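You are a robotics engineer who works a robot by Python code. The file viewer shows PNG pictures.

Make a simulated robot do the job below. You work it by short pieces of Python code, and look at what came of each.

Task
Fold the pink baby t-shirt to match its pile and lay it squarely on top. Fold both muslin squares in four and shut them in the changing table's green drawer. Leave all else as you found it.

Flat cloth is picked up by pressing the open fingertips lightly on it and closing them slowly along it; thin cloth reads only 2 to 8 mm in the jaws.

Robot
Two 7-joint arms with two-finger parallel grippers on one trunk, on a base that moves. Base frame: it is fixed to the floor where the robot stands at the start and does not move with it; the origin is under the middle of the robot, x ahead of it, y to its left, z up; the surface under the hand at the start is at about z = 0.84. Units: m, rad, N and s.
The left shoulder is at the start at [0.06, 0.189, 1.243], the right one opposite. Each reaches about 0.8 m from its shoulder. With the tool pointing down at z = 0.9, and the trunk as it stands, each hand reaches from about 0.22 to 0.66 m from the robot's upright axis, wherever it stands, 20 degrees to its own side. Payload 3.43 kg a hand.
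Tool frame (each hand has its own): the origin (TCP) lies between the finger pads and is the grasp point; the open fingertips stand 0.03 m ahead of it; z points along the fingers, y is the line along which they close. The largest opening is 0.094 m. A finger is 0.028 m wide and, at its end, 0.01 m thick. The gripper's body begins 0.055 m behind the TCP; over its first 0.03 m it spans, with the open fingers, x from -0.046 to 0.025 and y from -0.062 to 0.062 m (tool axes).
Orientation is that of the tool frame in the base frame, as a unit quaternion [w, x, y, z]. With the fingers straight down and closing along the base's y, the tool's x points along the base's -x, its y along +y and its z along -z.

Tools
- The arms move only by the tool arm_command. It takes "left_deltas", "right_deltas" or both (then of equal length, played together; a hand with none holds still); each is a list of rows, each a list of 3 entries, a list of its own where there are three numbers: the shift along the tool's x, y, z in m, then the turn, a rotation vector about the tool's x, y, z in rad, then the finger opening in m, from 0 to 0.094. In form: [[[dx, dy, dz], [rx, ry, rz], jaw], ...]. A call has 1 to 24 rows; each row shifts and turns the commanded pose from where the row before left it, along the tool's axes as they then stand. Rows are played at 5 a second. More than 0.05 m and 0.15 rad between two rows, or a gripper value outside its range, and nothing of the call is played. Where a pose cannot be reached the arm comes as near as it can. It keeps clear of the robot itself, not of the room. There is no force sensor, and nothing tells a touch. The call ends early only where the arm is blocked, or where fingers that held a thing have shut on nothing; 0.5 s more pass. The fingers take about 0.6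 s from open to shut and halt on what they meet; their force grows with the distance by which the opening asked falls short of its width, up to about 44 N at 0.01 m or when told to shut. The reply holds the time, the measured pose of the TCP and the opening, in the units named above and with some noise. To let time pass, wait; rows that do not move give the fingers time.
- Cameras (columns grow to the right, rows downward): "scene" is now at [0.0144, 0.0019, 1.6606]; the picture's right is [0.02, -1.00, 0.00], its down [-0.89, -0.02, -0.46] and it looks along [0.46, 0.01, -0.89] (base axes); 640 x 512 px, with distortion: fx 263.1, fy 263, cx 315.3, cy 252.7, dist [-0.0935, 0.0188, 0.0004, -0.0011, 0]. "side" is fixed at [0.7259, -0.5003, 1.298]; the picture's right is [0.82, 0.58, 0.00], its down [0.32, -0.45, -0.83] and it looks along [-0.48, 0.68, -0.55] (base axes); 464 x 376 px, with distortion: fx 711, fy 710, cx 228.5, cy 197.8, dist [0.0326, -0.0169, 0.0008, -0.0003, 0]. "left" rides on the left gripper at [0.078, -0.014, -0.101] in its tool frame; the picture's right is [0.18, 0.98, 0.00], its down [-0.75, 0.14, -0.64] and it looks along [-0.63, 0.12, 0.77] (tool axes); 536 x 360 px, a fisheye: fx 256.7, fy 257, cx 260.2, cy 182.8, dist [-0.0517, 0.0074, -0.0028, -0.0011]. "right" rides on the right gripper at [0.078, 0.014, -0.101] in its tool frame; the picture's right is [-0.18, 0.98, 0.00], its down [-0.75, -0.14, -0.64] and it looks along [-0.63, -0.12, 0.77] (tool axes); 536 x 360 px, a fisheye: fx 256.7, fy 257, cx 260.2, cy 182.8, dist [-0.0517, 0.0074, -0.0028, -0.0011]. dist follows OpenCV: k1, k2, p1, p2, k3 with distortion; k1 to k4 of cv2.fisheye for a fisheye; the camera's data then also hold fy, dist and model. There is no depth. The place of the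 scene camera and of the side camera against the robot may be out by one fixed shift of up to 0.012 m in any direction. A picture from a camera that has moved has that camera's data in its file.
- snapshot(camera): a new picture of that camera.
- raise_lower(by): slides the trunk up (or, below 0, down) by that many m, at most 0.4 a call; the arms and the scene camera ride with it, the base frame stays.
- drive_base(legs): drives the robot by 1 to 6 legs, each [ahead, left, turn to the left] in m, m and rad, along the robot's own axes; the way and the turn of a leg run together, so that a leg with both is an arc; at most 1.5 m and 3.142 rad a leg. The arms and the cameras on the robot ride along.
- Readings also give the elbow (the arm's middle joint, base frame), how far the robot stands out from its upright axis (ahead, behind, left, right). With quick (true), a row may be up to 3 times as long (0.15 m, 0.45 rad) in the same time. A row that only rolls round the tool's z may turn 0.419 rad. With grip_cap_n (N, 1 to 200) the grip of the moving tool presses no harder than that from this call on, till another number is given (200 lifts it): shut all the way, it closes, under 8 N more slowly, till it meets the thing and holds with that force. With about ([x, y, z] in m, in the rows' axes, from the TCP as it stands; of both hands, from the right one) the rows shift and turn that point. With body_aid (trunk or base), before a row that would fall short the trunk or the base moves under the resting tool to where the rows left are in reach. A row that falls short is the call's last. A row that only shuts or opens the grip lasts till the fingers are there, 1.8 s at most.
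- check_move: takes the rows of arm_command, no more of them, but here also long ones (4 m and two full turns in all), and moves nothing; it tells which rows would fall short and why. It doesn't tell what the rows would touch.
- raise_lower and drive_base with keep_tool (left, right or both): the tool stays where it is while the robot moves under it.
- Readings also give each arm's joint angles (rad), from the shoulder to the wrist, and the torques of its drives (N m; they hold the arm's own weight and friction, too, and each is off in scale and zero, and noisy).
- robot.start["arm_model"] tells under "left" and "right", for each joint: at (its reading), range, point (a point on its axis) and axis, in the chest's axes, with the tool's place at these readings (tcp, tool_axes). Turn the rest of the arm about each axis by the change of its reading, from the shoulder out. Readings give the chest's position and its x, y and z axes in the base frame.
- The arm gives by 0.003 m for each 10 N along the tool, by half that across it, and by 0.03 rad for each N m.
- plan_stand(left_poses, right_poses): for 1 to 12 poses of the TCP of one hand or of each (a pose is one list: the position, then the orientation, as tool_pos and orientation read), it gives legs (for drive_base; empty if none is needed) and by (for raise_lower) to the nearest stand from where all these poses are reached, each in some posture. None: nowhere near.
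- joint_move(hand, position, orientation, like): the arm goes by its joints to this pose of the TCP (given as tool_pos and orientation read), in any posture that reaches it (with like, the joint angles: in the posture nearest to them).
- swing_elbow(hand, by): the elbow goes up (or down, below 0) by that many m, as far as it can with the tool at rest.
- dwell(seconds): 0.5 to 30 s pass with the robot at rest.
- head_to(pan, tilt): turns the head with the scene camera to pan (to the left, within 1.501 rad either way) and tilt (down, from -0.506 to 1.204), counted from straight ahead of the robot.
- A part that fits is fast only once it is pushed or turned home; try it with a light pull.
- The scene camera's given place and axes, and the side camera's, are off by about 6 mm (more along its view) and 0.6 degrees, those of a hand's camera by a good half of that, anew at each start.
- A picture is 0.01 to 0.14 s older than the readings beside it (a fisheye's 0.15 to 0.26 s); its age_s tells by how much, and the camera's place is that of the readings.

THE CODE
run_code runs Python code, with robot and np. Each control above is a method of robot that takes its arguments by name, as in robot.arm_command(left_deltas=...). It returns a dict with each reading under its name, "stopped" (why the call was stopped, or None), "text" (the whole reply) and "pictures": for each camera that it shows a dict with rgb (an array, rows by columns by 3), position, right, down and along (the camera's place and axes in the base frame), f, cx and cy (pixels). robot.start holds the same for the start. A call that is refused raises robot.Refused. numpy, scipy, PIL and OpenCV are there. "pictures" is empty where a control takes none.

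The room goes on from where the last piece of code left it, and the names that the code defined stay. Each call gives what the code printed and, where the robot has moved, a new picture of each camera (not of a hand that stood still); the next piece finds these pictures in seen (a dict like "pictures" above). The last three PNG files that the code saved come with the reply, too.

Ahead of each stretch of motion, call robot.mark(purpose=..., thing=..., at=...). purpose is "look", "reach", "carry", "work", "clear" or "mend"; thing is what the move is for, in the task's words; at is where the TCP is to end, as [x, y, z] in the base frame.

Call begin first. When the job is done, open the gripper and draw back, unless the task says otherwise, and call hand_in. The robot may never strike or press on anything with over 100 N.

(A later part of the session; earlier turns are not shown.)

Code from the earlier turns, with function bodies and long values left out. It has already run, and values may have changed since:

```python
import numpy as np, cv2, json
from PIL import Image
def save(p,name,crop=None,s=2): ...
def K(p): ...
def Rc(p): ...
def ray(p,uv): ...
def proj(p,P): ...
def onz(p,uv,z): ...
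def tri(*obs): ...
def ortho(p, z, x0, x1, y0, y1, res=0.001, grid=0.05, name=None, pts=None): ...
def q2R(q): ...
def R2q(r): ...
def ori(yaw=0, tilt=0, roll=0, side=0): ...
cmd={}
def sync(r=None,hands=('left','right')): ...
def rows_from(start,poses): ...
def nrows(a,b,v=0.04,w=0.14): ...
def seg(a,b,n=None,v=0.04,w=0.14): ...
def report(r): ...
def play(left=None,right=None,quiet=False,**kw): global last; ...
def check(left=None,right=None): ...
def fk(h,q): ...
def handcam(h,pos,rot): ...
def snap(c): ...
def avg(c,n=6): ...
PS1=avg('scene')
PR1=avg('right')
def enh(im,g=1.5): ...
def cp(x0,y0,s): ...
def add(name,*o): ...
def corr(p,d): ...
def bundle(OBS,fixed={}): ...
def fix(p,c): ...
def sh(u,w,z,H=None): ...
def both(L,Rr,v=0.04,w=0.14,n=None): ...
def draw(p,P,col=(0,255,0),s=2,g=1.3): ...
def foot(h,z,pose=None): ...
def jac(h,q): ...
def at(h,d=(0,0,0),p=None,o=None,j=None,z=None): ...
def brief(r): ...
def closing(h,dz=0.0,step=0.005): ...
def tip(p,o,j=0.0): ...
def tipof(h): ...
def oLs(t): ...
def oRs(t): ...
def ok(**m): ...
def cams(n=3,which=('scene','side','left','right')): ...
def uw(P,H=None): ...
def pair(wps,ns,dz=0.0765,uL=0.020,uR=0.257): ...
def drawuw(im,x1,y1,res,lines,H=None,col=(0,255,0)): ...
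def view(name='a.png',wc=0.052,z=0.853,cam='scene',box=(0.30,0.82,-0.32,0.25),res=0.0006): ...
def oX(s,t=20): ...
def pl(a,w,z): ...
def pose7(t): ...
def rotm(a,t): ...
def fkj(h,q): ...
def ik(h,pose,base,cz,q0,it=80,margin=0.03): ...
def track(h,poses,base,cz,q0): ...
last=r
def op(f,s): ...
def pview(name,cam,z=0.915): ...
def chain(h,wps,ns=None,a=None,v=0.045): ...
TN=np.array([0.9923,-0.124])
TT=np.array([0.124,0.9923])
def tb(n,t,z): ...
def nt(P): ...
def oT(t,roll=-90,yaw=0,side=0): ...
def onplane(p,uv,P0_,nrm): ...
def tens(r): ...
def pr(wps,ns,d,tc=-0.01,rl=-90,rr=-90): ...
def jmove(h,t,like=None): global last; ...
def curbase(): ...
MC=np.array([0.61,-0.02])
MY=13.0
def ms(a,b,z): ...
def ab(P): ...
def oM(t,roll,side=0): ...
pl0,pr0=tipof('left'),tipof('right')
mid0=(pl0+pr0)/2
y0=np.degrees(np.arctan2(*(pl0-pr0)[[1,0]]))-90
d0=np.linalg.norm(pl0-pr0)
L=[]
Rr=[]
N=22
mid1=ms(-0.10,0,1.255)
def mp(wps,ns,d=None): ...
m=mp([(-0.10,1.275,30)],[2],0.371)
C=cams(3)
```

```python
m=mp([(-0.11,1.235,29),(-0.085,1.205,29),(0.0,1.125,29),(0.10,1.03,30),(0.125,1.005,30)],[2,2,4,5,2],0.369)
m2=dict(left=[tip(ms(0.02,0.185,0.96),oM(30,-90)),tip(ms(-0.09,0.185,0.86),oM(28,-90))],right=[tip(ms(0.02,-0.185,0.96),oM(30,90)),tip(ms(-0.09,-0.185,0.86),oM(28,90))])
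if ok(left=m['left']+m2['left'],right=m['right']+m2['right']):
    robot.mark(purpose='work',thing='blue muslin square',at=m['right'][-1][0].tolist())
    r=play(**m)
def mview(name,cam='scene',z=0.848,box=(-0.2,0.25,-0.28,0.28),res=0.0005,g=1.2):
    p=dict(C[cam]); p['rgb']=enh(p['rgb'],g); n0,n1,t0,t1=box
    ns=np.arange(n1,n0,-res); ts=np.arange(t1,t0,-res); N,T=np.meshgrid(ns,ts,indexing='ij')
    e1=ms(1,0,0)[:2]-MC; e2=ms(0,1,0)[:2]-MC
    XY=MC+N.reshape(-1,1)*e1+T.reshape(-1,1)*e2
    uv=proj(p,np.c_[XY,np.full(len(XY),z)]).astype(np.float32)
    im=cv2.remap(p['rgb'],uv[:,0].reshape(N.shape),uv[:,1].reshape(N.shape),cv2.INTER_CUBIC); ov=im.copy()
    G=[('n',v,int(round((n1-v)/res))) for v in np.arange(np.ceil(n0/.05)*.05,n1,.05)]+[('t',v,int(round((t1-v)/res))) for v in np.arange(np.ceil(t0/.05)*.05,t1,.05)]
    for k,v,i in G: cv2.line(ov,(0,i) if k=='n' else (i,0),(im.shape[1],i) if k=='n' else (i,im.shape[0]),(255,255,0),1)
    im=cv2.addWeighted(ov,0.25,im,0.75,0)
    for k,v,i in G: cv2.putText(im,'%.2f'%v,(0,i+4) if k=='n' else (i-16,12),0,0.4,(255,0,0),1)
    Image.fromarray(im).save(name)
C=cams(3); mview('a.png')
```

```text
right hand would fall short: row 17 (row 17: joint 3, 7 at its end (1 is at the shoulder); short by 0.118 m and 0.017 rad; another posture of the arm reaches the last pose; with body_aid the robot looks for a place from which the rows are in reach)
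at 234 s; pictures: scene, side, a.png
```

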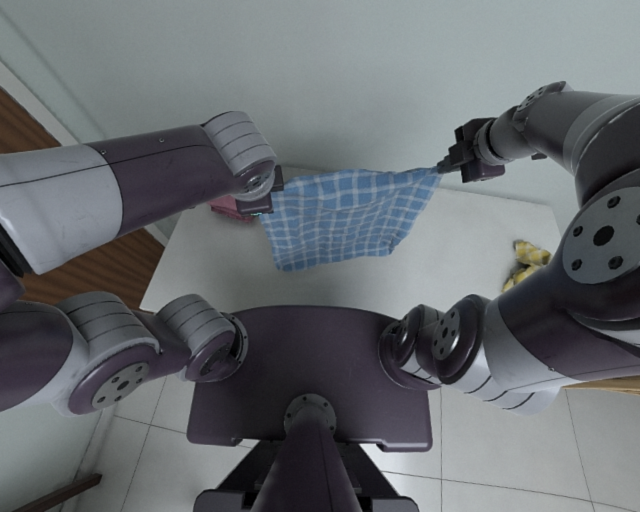

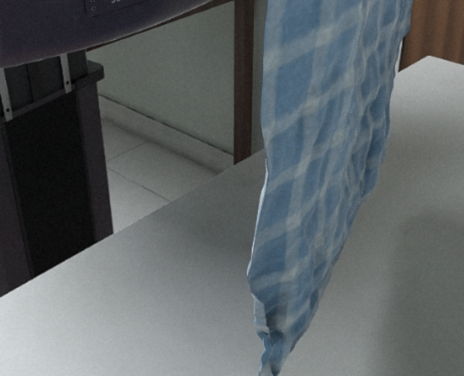

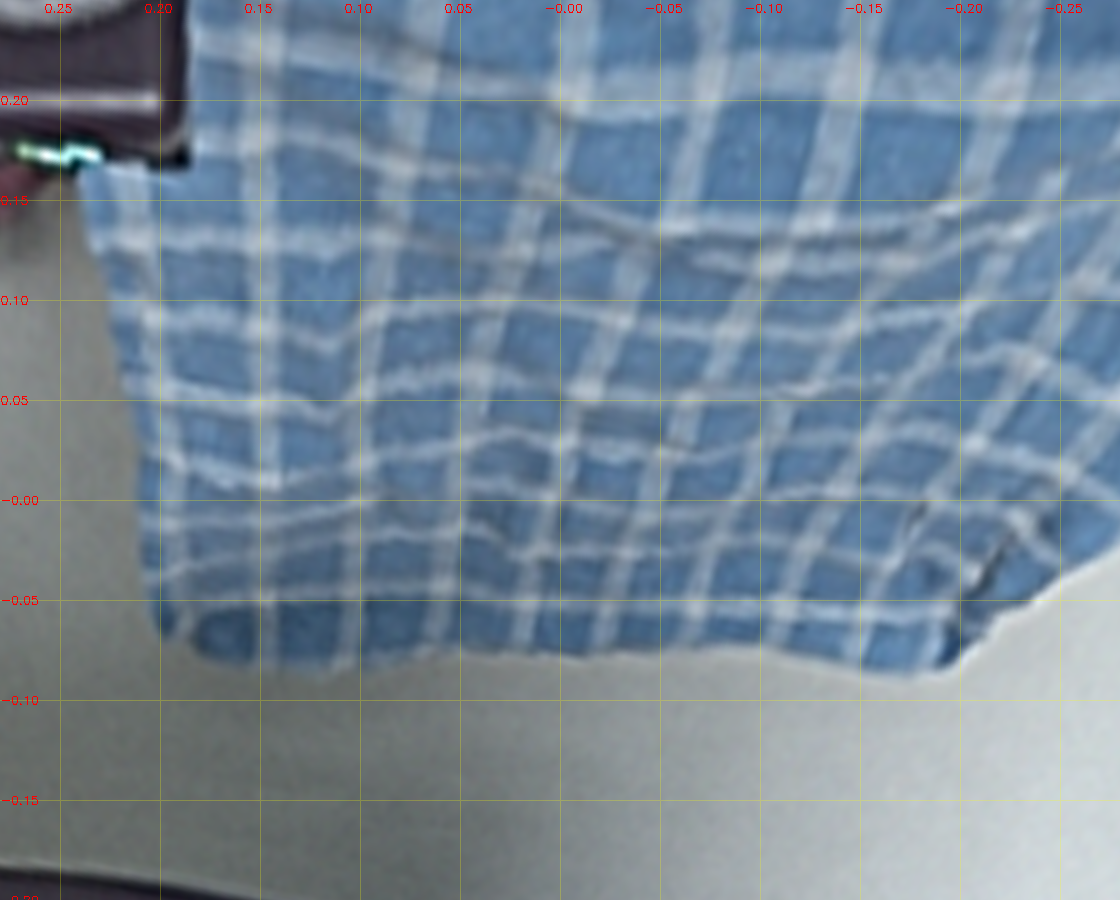

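```python
def shoulder(h):
    b=last['robot x, y, heading']; s=np.array([0.06,0.189 if h=='left' else -0.189]); c,sn=np.cos(b[2]),np.sin(b[2])
    return np.array([b[0]+c*s[0]-sn*s[1],b[1]+sn*s[0]+c*s[1]])
def oa(h,p,t,head):
    v=np.array(p[:2])-shoulder(h); az=np.degrees(np.arctan2(v[1],v[0])); return ori(az,t,head-az)
def ta(h,p,t,head,j=0.0): return tip(p,oa(h,p,t,head),j)
def mp(wps,ns,d,j=0.0,aL=None,aR=None,bc=0.0):
    L=chain('left',[ta('left',ms(w[0],bc+d/2,w[1]),w[2],MY-90,j) for w in wps],ns,aL)
    Rr=chain('right',[ta('right',ms(w[0],bc-d/2,w[1]),w[2],MY+90,j) for w in wps],ns,aR)
    return dict(left=L,right=Rr)
m=mp([(-0.11,1.235,28),(-0.085,1.205,26),(0.0,1.125,22),(0.10,1.03,18),(0.125,1.005,17)],[2,2,4,5,2],0.369)
for tt in (10,25):
    m2=mp([(0.02,0.96,15),(-0.06,0.9,tt),(-0.09,0.86,tt)],[3,3,2],0.369,aL=m['left'][-1],aR=m['right'][-1])
    print(tt,len(m['left']),len(m['right']),ok(left=m['left']+m2['left'],right=m['right']+m2['right']))
```

```text
left hand would fall short: row 2 (row 2: joint 2, 4 at its end (1 is at the shoulder); short by 0.015 m and 0.105 rad; another posture of the arm reaches the last pose; with body_aid the robot looks for a place from which the rows are in reach)
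10 15 15 False
left hand would fall short: row 2, 21 (row 2: joint 2, 4 at its end (1 is at the shoulder); short by 0.015 m and 0.105 rad; another posture of the arm reaches the last pose; with body_aid the robot looks for a place from which the rows are in reach)
25 15 15 False
at 234 s; pictures: scene, side
```

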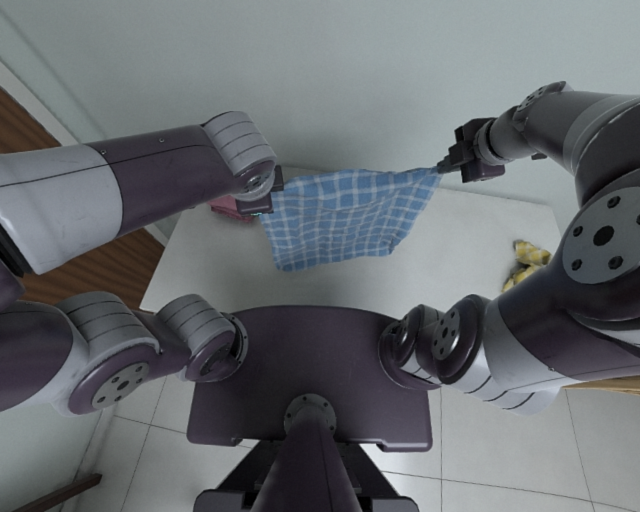

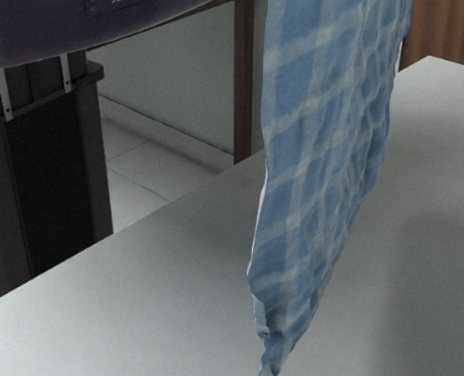

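```python
m=mp([(-0.095,1.235,20),(-0.07,1.205,20),(0.015,1.125,20),(0.115,1.03,18),(0.14,1.005,17)],[3,2,4,5,2],0.369)
m2=mp([(0.035,0.96,15),(-0.045,0.9,15),(-0.075,0.86,15)],[3,3,2],0.369,aL=m['left'][-1],aR=m['right'][-1])
if ok(left=m['left']+m2['left'],right=m['right']+m2['right']):
    robot.mark(purpose='work',thing='blue muslin square',at=m['right'][-1][0].tolist())
    r=play(**m)
    C=cams(3); mview('a.png')
```

```text
every row is in reach
left [0.6949 0.1941 1.0332] err [-0.0013  0.0023 -0.0005] rot 0.009 gap 0.0019 q [-0.05  0.71  0.18  1.69  0.03  0.26 -1.32] tau [  1.1 -14.5  -8.6  -2.8   0.1  -0.2   0.1]
right [ 0.7793 -0.1679  1.0325] err [ 0.0002  0.0002 -0.0012] rot 0.003 gap 0.0016 q [ 0.01  0.92  0.16  1.22 -0.    0.54 -1.81] tau [ -0.6 -16.  -10.6  -4.8  -0.2  -0.2   0. ]
t 237.4 base [0.1506, 0.032, 0.0] chest z 1.2455 stopped None
at 238 s; pictures: scene, right, left, side, a.png
```

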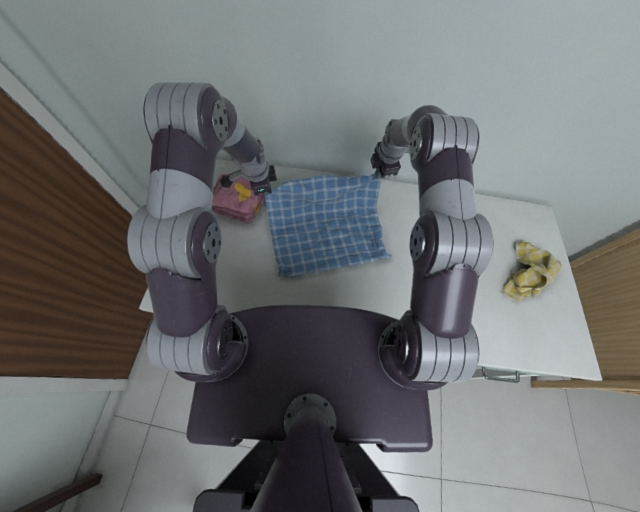

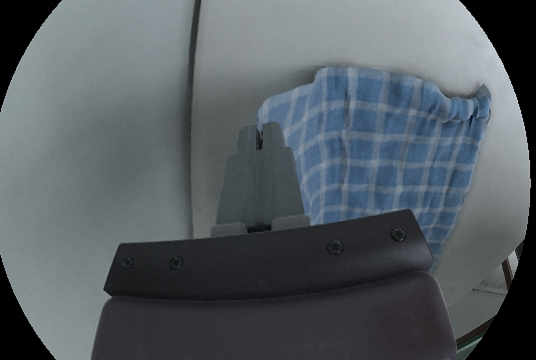

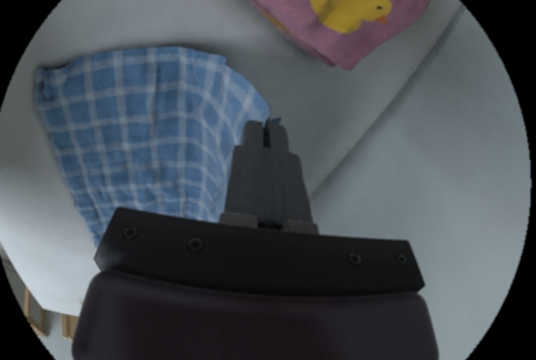

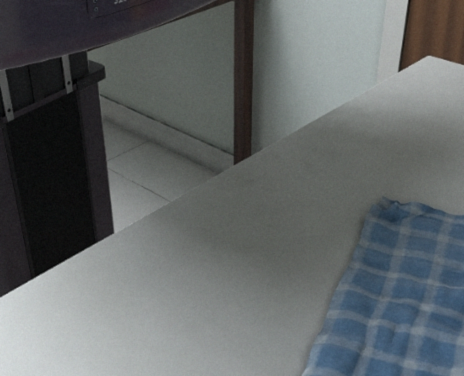

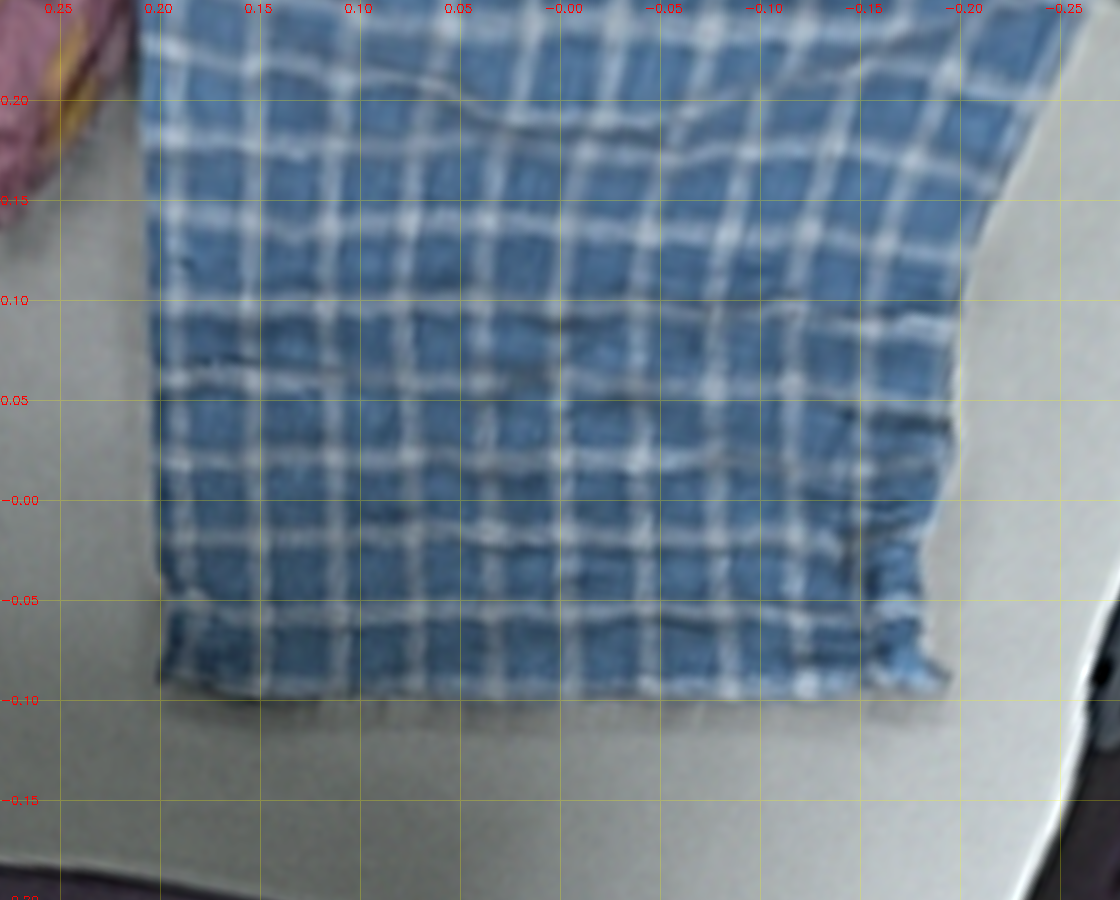

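```python
m=mp([(0.06,0.985,16),(-0.01,0.948,16),(-0.06,0.902,16),(-0.084,0.864,16)],[4,4,3,3],0.369,bc=0.003)
if ok(**m):
    robot.mark(purpose='work',thing='blue muslin square',at=m['right'][-1][0].tolist())
    r=play(**m)
    C=cams(3); mview('a.png',z=0.852); save(enh(C['left']['rgb'],1.4),'b.png',(130,30,536,240),3); save(enh(C['right']['rgb'],1.3),'c.png',(0,30,406,240),3)
```

```text
every row is in reach
left [0.4776 0.147  0.892 ] err [-0.0004  0.001  -0.0008] rot 0.007 gap 0.0019 q [-0.26  0.71  0.71  2.01 -0.   -0.57 -1.08] tau [  1.2 -11.4  -5.4   1.9   0.1  -0.1   0.1]
right [ 0.5616 -0.2141  0.8915] err [ 0.0008  0.0003 -0.0013] rot 0.004 gap 0.0016 q [ 0.15  0.79  0.57  1.83  0.02 -0.33 -1.97] tau [ -0.8 -12.3  -7.2  -0.6  -0.1  -0.2  -0. ]
t 241.1 base [0.1506, 0.032, 0.0] chest z 1.2489 stopped None
at 241 s; pictures: scene, right, left, side, a.png, b.png, c.png
```

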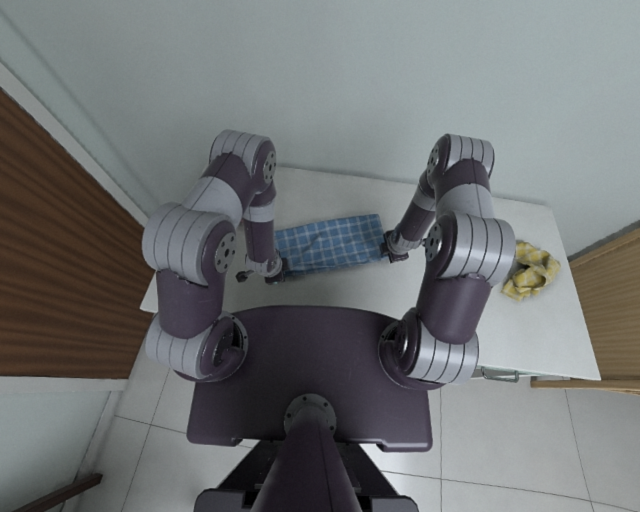

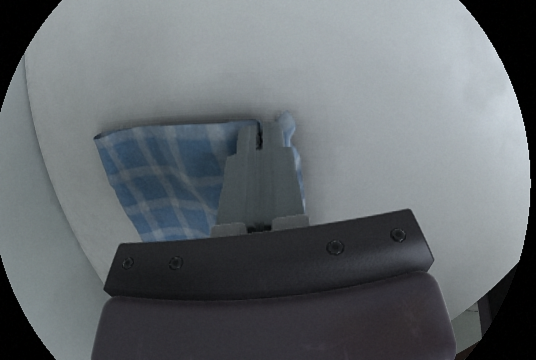

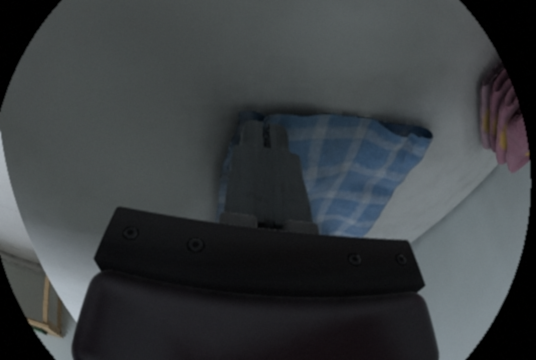

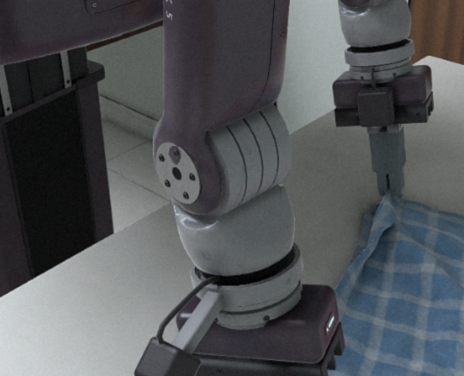

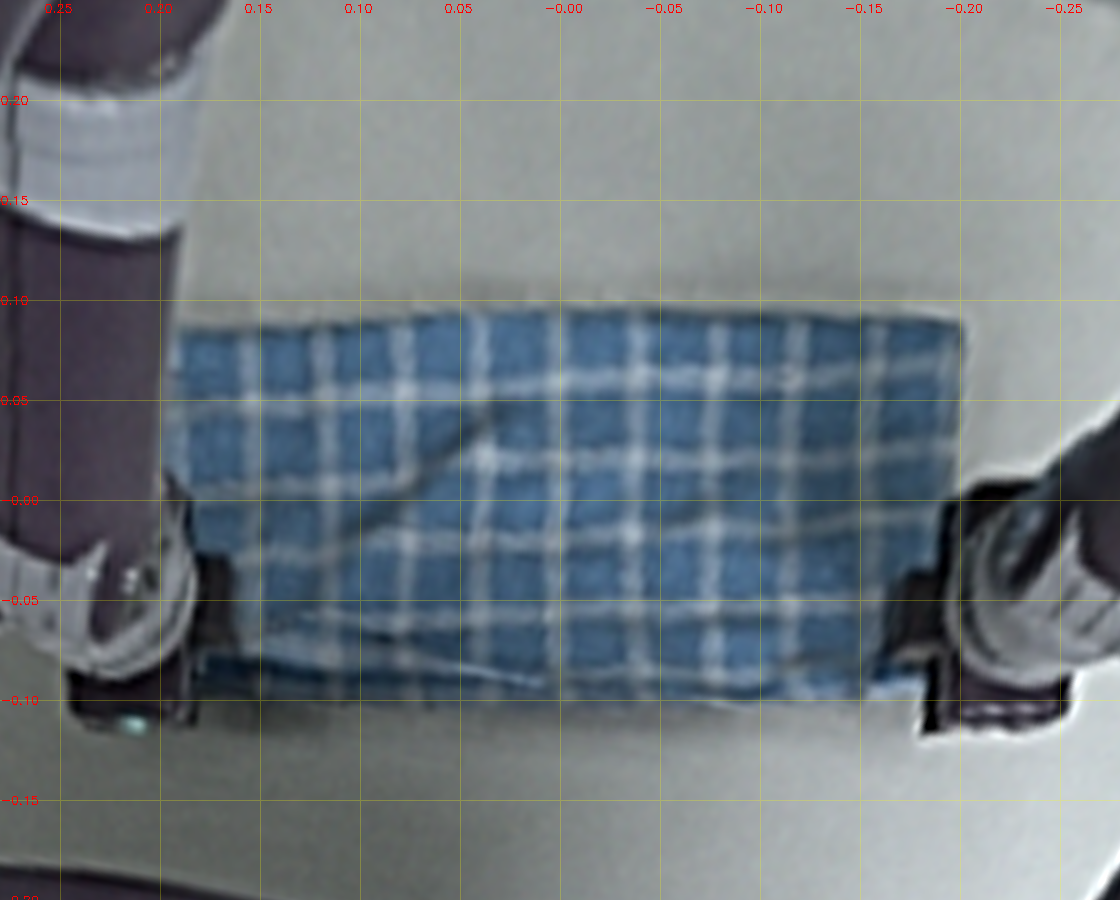

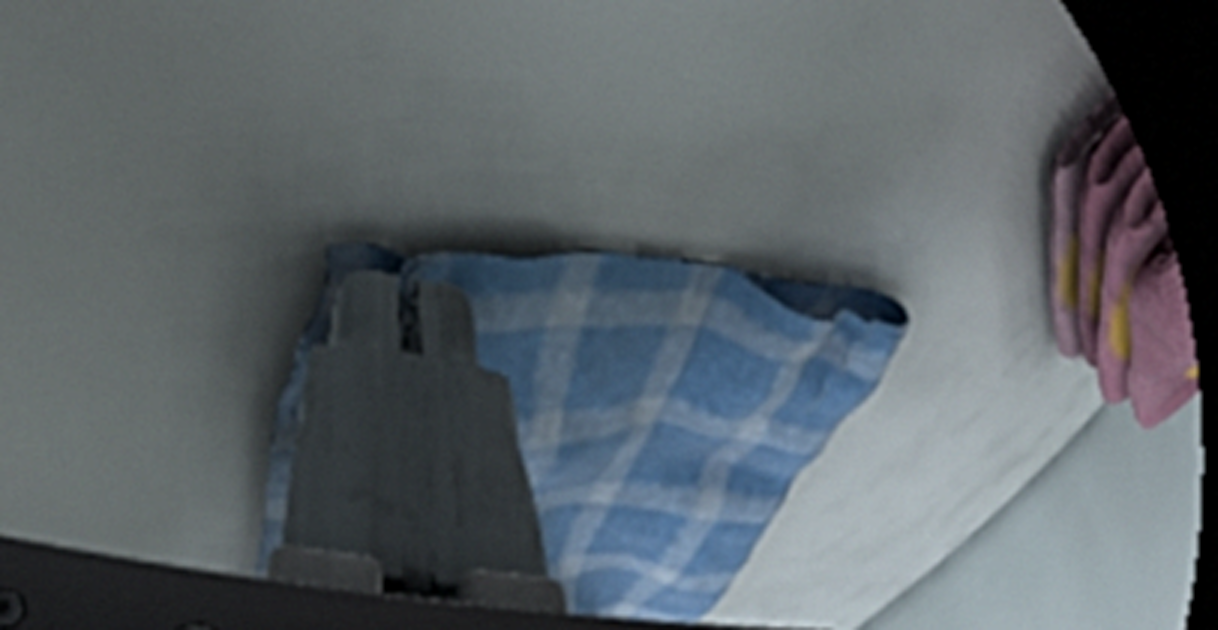

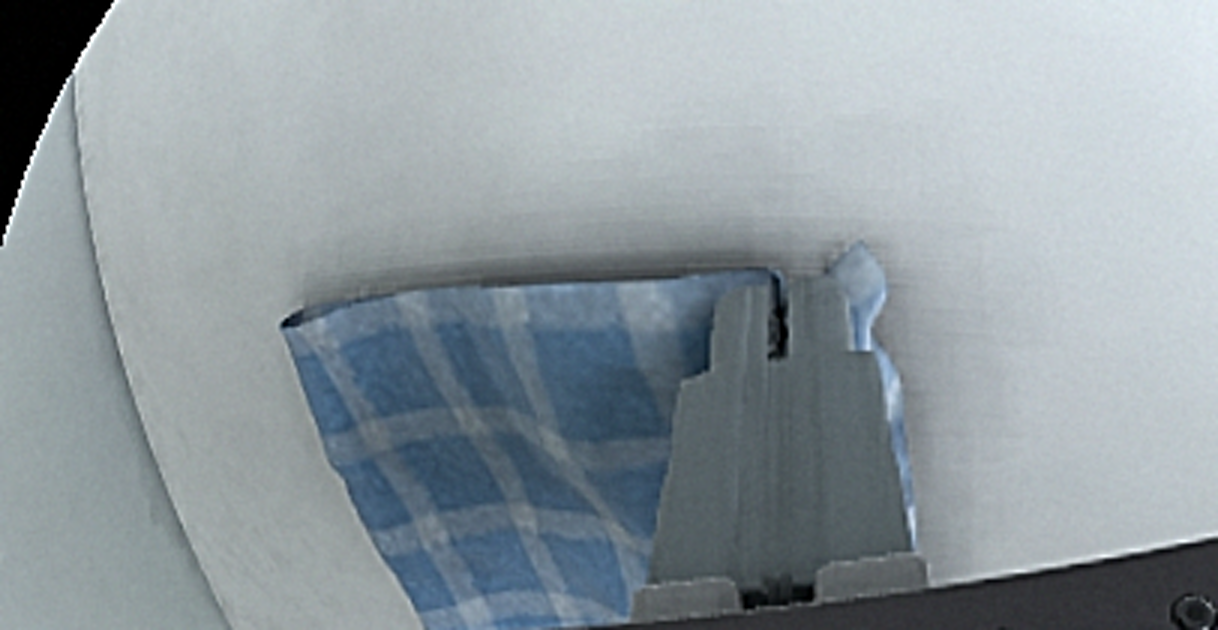

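```python
def rel(h,b,head):
    return chain(h,[ta(h,ms(-0.086,b,0.854),16,head),ta(h,ms(-0.088,b,0.855),16,head,0.018),ta(h,ms(-0.112,b,0.857),14,head,0.02),ta(h,ms(-0.12,b,0.89),10,head,0.02),ta(h,ms(-0.09,b*1.05,0.97),3,head,0.03)],[2,2,3,2,3])
m=dict(left=rel('left',0.1875,MY-90),right=rel('right',-0.1815,MY+90))
if ok(**m):
    robot.mark(purpose='clear',thing='blue muslin square',at=m['right'][-1][0].tolist())
    r=play(**m)
    C=cams(3); mview('a.png',z=0.852)
p=fix(PR1,'right')
for z in (0,0.1,0.3): print(z,nt(onz(p,[(121.5,43.5),(122,47)],z)))
print(nt(onz(fix(PS1,'scene'),[(190,283)],0)))
```

```text
every row is in reach
left [0.4747 0.1539 0.9984] err [-0.0018  0.0019 -0.0016] rot 0.003 gap 0.03 q [-0.24  0.4   0.48  2.19  0.04  0.02 -1.14] tau [  1.6 -10.6  -5.7   0.2   0.2   0.1   0.1]
right [ 0.563  -0.2253  0.9993] err [-0.0006  0.0003 -0.0007] rot 0.007 gap 0.03 q [ 0.18  0.56  0.37  1.9  -0.01  0.27 -1.97] tau [ -0.8 -11.9  -7.9  -2.2  -0.2  -0.1   0. ]
t 244.7 base [0.1506, 0.032, 0.0] chest z 1.2489 stopped None
0 [[ 0.0277 -0.8268  0.    ]
 [ 0.0468 -0.8279  0.    ]]
0.1 [[ 0.0234 -0.7684  0.1   ]
 [ 0.0409 -0.7694  0.1   ]]
0.3 [[ 0.0149 -0.6514  0.3   ]
 [ 0.0291 -0.6523  0.3   ]]
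[[0.2061 0.8799 0.    ]]
at 245 s; pictures: scene, right, left, side, a.png
```

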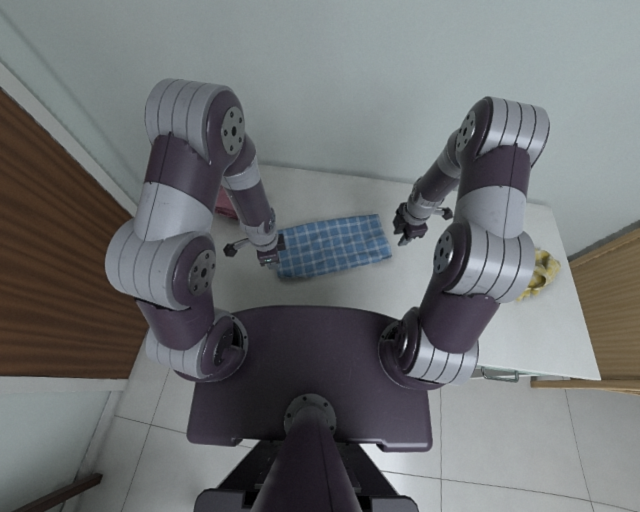

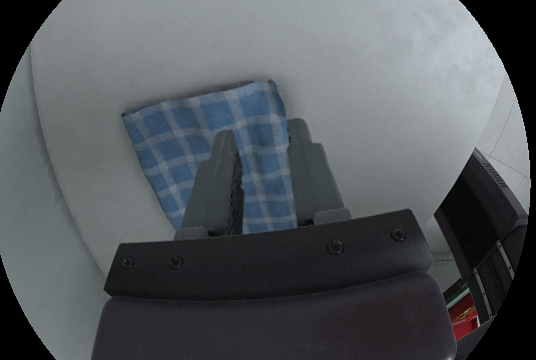

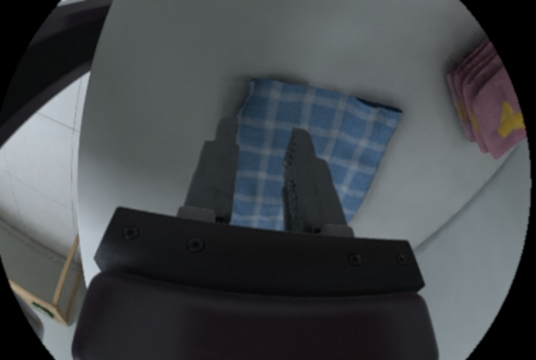

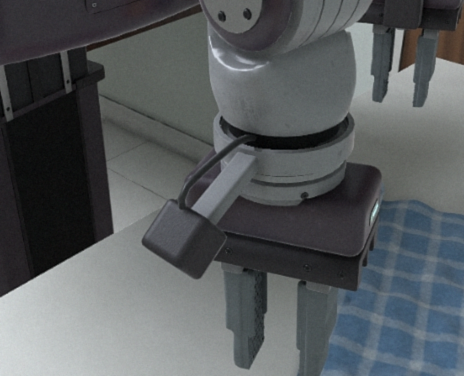

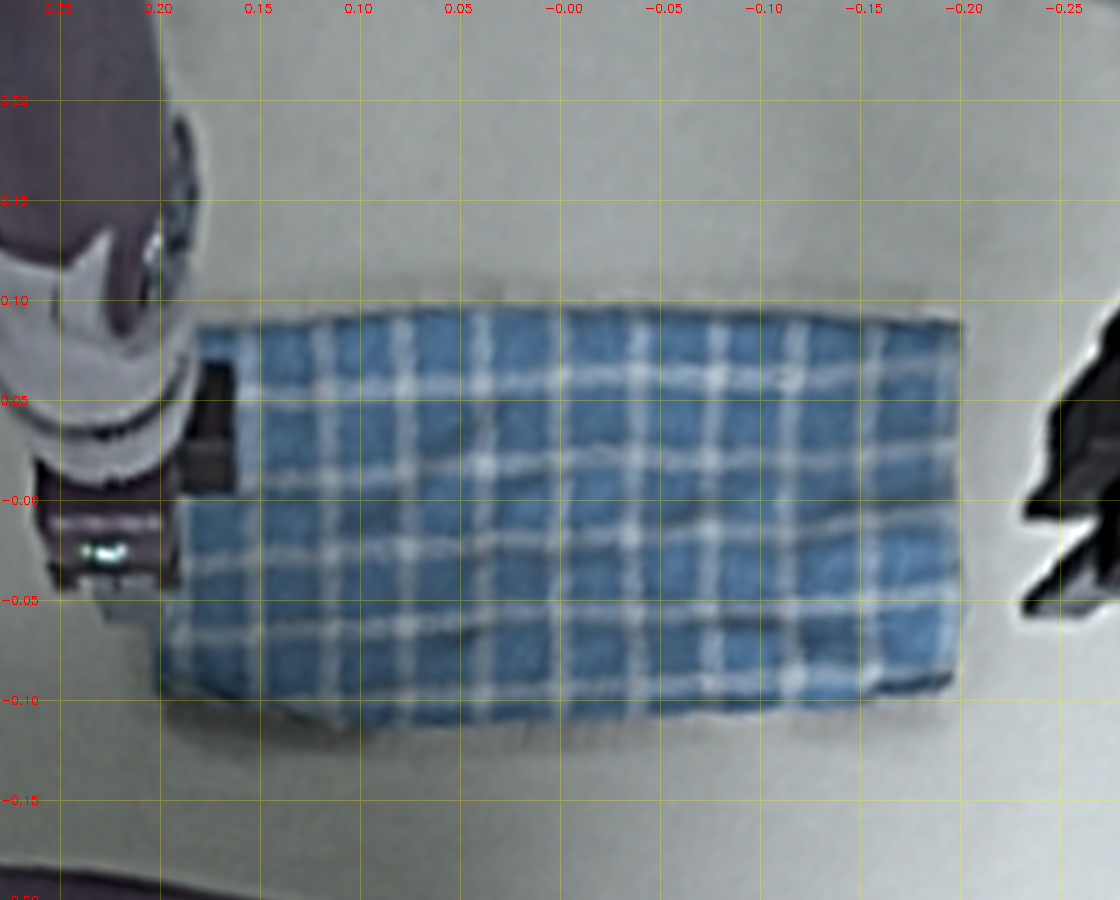

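```python
def drive_to(x,y,hd,**kw):
    global last
    b=last['robot x, y, heading']; th=np.radians(hd)-b[2]; d=np.array([x-b[0],y-b[1]]); a=-b[2]-th/2
    k=1 if abs(th)<1e-4 else (th/2)/np.sin(th/2)
    v=k*np.array([np.cos(a)*d[0]-np.sin(a)*d[1],np.sin(a)*d[0]+np.cos(a)*d[1]])
    r=robot.drive_base(legs=[[float(v[0]),float(v[1]),float(th)]],**kw); last=r; sync(r); report(r)
    if r['stopped']: print(r['text'][:600])
    return r
HB=np.array([0.169,-0.591,0.761]); print(nt(HB))
oD=oT(35,-90)
pre=(HB-oD.apply([0,0,0.012+0.085]),oD,0.03); print(pre[0])
B=tb(-0.17,-0.03,0)
for t_ in (pre,(HB-oD.apply([0,0,0.012]),oD,0),(HB-np.r_[TN*0.33,0]-oD.apply([0,0,0.012]),oD,0)):
    print(ik('right',t_,(B[0],B[1],np.radians(-32)),1.249,[0.7,1.0,0.3,1.3,-1,0.6,1.0]))
robot.mark(purpose='reach',thing='green drawer',at=pre[0].tolist())
drive_to(B[0],B[1],-32);
```

```text
[[-0.0284 -0.5992  0.761 ]]
[ 0.1138 -0.5841  0.8405]
(array([ 1.155 ,  1.4787, -0.1902,  1.7747, -1.7016, -0.6153,  1.7082]), 6.758635734181105e-07)
(array([ 1.026 ,  1.6996, -0.1917,  1.5392, -1.5967, -0.6054,  1.7372]), 9.432538124462722e-05)
(array([ 1.7908,  1.9209, -0.312 ,  1.0001, -2.577 , -1.0129,  2.0665]), 4.846489519816328e-05)
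left [ 0.4392 -0.0803  0.9986] err [0. 0. 0.] rot 0.000 gap 0.03 q [-0.24  0.4   0.48  2.19  0.05  0.03 -1.15] tau [ 0.8 -9.8 -6.2 -0.3  0.2  0.1  0. ]
right [ 0.3117 -0.4481  0.9989] err [0. 0. 0.] rot 0.000 gap 0.03 q [ 0.18  0.56  0.37  1.9  -0.01  0.26 -1.97] tau [ -0.8 -11.1  -8.1  -2.6  -0.1   0.    0. ]
t 247.1 base [0.0996, -0.0121, -0.563] chest z 1.2489 stopped None
at 247 s; pictures: scene, right, left, side
```

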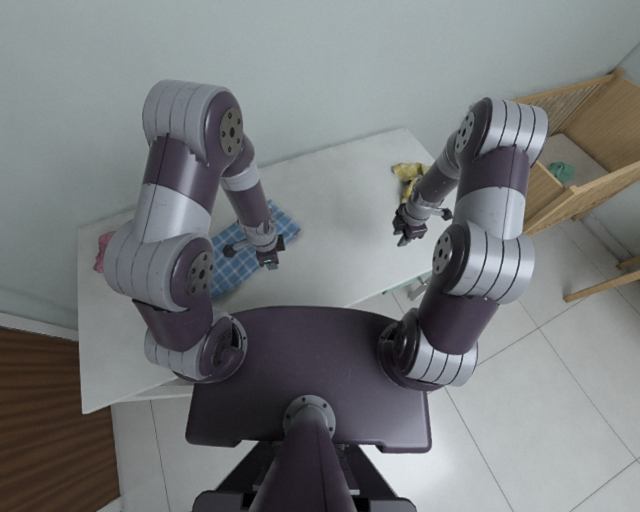

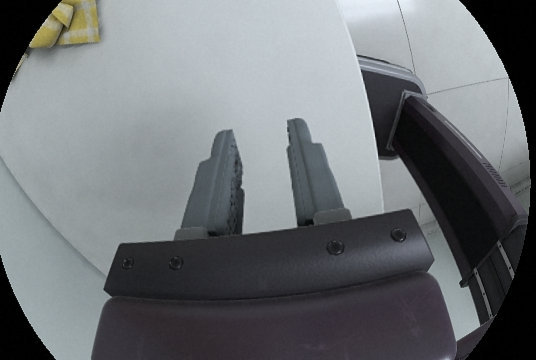

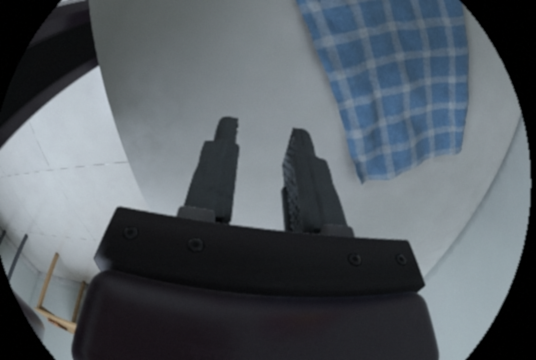

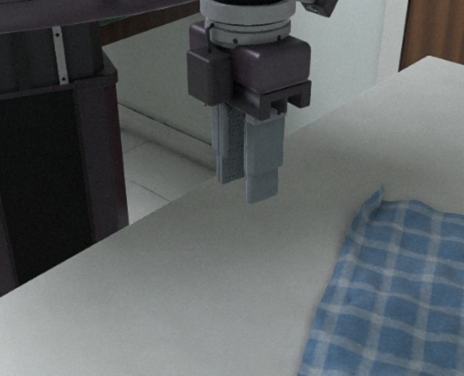

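```python
oD=oT(35,90)
pre=(HB-oD.apply([0,0,0.012+0.075]),oD,0.034)
hi=(pre[0]+[-0.01,0.01,0.12],oD,0.03)
q,e=ik('right',hi,*curbase(),[1.1,1.0,0.1,1.8,-1.6,-0.6,-1.4]); print(q,e)
for t_ in (pre,(HB-oD.apply([0,0,0.012]),oD,0),(HB-np.r_[TN*0.33,0]-oD.apply([0,0,0.012]),oD,0)):
    print(ik('right',t_,*curbase(),q))
robot.mark(purpose='reach',thing='green drawer',at=pre[0].tolist())
jmove('right',hi,q)
Rr=chain('right',[pre],[4])
if ok(right=Rr):
    r=play(right=Rr)
    C=cams(4,('right','scene')); Image.fromarray(draw(C['right'],[HB,HB+np.r_[TT*0.056,0],HB-np.r_[TT*0.056,0]],s=2.5,g=1.1)).save('a.png')
```

```text
[ 1.1657  0.9785  0.1044  1.9038 -1.8206 -0.6315 -1.3054] 2.703253176752976e-05
(array([ 1.1354,  1.3402,  0.133 ,  1.5866, -1.6914, -0.6145, -1.4274]), 1.3105390455221824e-05)
(array([ 1.0206,  1.5477,  0.1137,  1.3812, -1.6026, -0.6055, -1.3963]), 1.0375899188026287e-05)
(array([ 1.7906,  1.8261, -0.1431,  0.9423, -2.574 , -1.0002, -1.0877]), 1.0420856303371857e-05)
left [ 0.4393 -0.0809  0.9987] err [ 0.0001 -0.0006  0.0001] rot 0.000 gap 0.03 q [-0.24  0.39  0.5   2.17  0.08  0.03 -1.19] tau [ 0.8 -9.8 -6.8  0.3  0.1 -0.   0. ]
right [ 0.1084 -0.5748  0.9515] err [-0.0011  0.     -0.0008] rot 0.003 gap 0.03 q [ 1.16  0.96  0.12  1.91 -1.81 -0.63 -1.32] tau [ -1.  -13.7  -7.2  -1.2   0.   -0.5  -0. ]
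t 249.4 base [0.0996, -0.0121, -0.563] chest z 1.2498 stopped None
every row is in reach
left [ 0.4392 -0.0809  0.9987] err [ 0.     -0.0006  0.0001] rot 0.003 gap 0.03 q [-0.24  0.39  0.5   2.17  0.08  0.03 -1.19] tau [  1.6 -10.4  -5.9  -0.    0.2   0.    0. ]
right [ 0.12   -0.5852  0.8321] err [ 0.0005 -0.0004 -0.0002] rot 0.003 gap 0.033 q [ 1.13  1.31  0.18  1.58 -1.67 -0.61 -1.44] tau [ -0.9 -14.6  -7.   -0.8  -0.   -0.6   0. ]
t 251.3 base [0.0996, -0.0121, -0.563] chest z 1.2498 stopped None
at 251 s; pictures: scene, right, side, a.png
```

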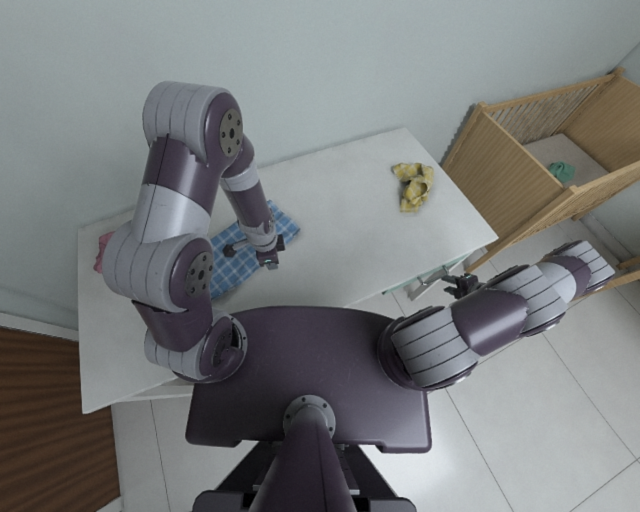

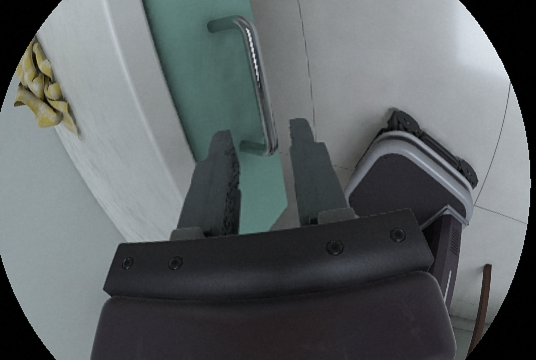

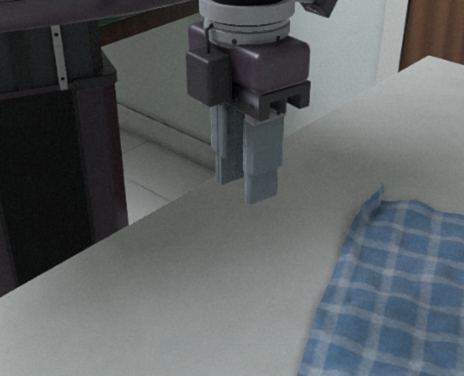

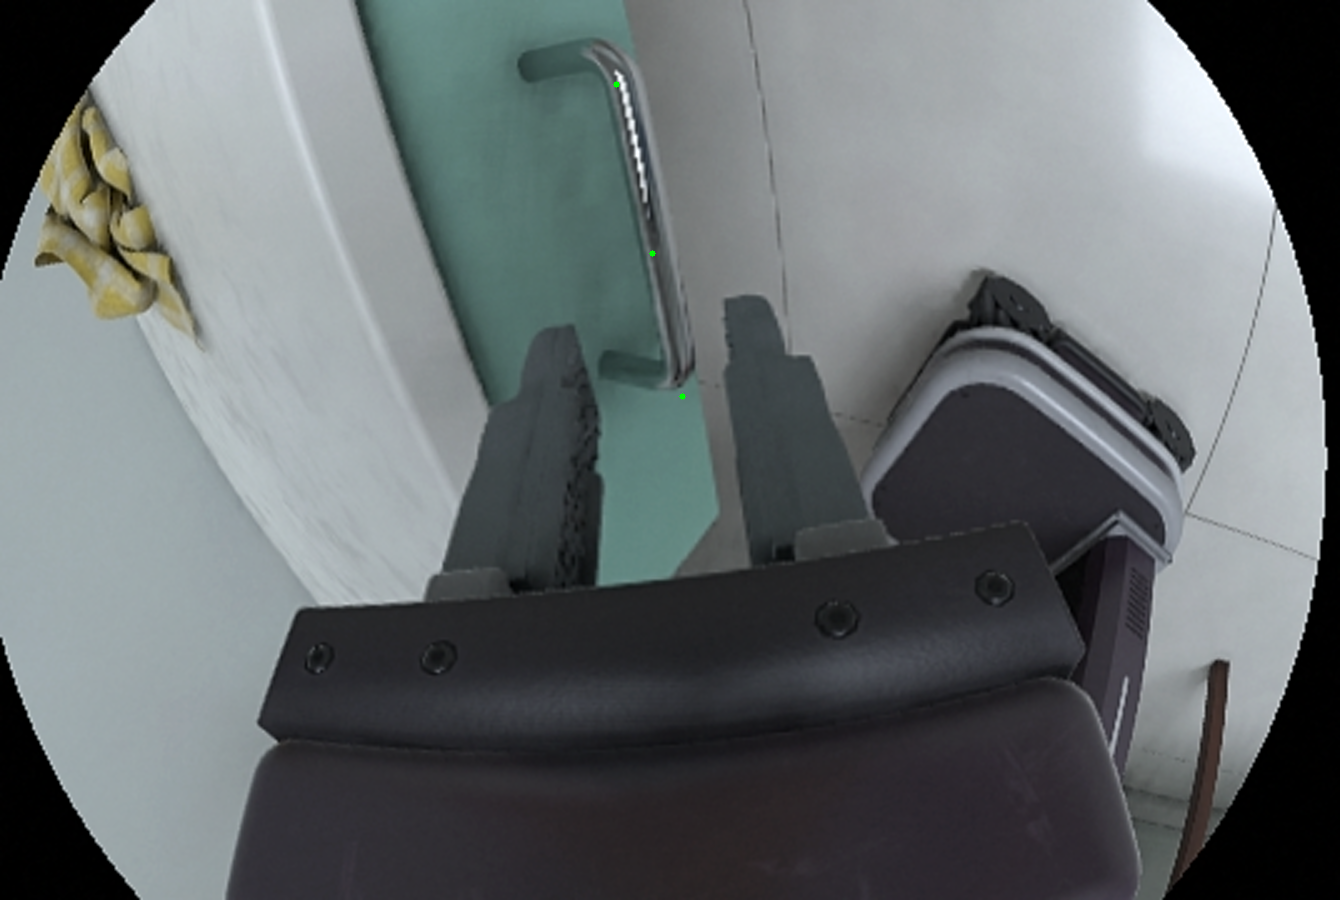

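```python
f=cp(0,0,2.5); p=C['right']
print('posts',nt(onz(p,[f(525,66),f(605,365),f(612,52),f(680,378)],0.761)))
nf=nt(onz(p,[f(525,66),f(605,365)],0.761))[:,0].mean()
print('front',nt(onplane(p,[f(718,513),f(700,380),f(625,10),f(360,5),f(490,400)],tb(nf,0,0),np.r_[TN,0])))
print('edge',nt(onz(p,[f(262,5),f(440,480)],0.8445)))
print('edge low',nt(onplane(p,[f(355,5),f(488,405)],tb(0,0,0),np.r_[TN,0])))
print('bar',nt(onplane(p,[f(628,120),f(660,250),f(677,340)],HB,oD.apply([0,0,1]))))
```

```text
posts [[ 0.0056 -0.6663  0.761 ]
 [ 0.0056 -0.5494  0.761 ]
 [-0.0297 -0.6651  0.761 ]
 [-0.0292 -0.5512  0.761 ]]
front [[ 0.0056 -0.4171  0.7074]
 [ 0.0056 -0.5044  0.7033]
 [ 0.0056 -0.6785  0.7039]
 [ 0.0056 -0.7009  0.8129]
 [ 0.0056 -0.5704  0.8143]]
edge [[-0.0042 -0.7081  0.8445]
 [ 0.0012 -0.563   0.8445]]
edge low [[ 0.     -0.7004  0.8178]
 [ 0.     -0.5733  0.819 ]]
bar [[-0.0294 -0.6433  0.7603]
 [-0.0305 -0.5997  0.7596]
 [-0.0302 -0.5662  0.7598]]
at 251 s; pictures: none, as the robot has not moved
```

```python
HB=tb(-0.030,-0.608,0.760)
def hp(out,j,t=35,off=0.0,back=0.0):
    o=oT(t,90); return (HB-np.r_[TN*(out+off),0]-o.apply([0,0,0.012+back]),o,j)
Rr=chain('right',[hp(0,0.03,off=0.002,back=0.025),hp(0,0.03,off=0.002),hp(0,0.012),hp(0,0.0),hp(0,0.0)],[3,2,2,1,1])
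if ok(right=Rr):
    robot.mark(purpose='reach',thing='green drawer',at=Rr[-1][0].tolist())
    r=play(right=Rr,grip_cap_n=25)
    save(enh(avg('right',2)['rgb'],1.1),'a.png',None,2)
    Rr=chain('right',[hp(0.004,0),hp(0.012,0)],[1,1])
    robot.mark(purpose='work',thing='green drawer',at=hp(0.2,0)[0].tolist())
    r=play(right=Rr)
    e=np.array(r['right_tool_pos'])-cmd['right'][0]
    if np.linalg.norm(e)<0.006:
        r=play(right=chain('right',[hp(0.03,0),hp(0.16,0,28)],[1,6]))
        C=cams(3,('right','scene')); save(enh(C['scene']['rgb'],1.1),'b.png',(360,220,560,380),5)
```

```text
every row is in reach
left [ 0.4392 -0.0808  0.9987] err [ 0.     -0.0005  0.0001] rot 0.003 gap 0.03 q [-0.24  0.39  0.5   2.17  0.08  0.03 -1.19] tau [  0.8 -10.1  -6.6   0.    0.2   0.    0.1]
right [ 0.1597 -0.5991  0.7699] err [ 0.0002 -0.0004  0.0001] rot 0.005 gap 0.0118 q [ 1.02  1.54  0.14  1.34 -1.63 -0.61 -1.36] tau [ -0.7 -13.8  -6.6  -0.6  -0.   -0.3   0.4]
t 254.3 base [0.0996, -0.0121, -0.563] chest z 1.2498 stopped None
left [ 0.4393 -0.0805  0.9987] err [ 0.0001 -0.0002  0.0001] rot 0.000 gap 0.03 q [-0.24  0.39  0.5   2.18  0.08  0.03 -1.18] tau [ 1.3 -9.6 -6.4 -0.6  0.1  0.1 -0. ]
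right [ 0.1506 -0.5981  0.7701] err [ 0.003  -0.0008  0.0003] rot 0.006 gap 0.0118 q [ 1.05  1.54  0.14  1.34 -1.66 -0.62 -1.37] tau [  3.2 -12.8  -6.   -0.6  -0.    1.4   0.2]
t 255.2 base [0.0997, -0.0121, -0.563] chest z 1.2499 stopped None
left [ 0.4393 -0.0804  0.9987] err [ 0.0001 -0.0001  0.0001] rot 0.000 gap 0.03 q [-0.24  0.39  0.5   2.17  0.08  0.03 -1.19] tau [ 1.1 -9.8 -6.4 -0.2  0.1 -0.   0. ]
right [ 0.0041 -0.5809  0.7714] err [ 0.0021 -0.0018  0.0008] rot 0.018 gap 0.0118 q [ 1.38  1.52  0.1   1.36 -2.07 -0.56 -1.29] tau [  2.8 -12.4  -6.1  -0.8  -0.6   1.7   0.1]
t 256.9 base [0.0996, -0.0121, -0.563] chest z 1.25 stopped None
at 257 s; pictures: scene, right, side, a.png, b.png
```

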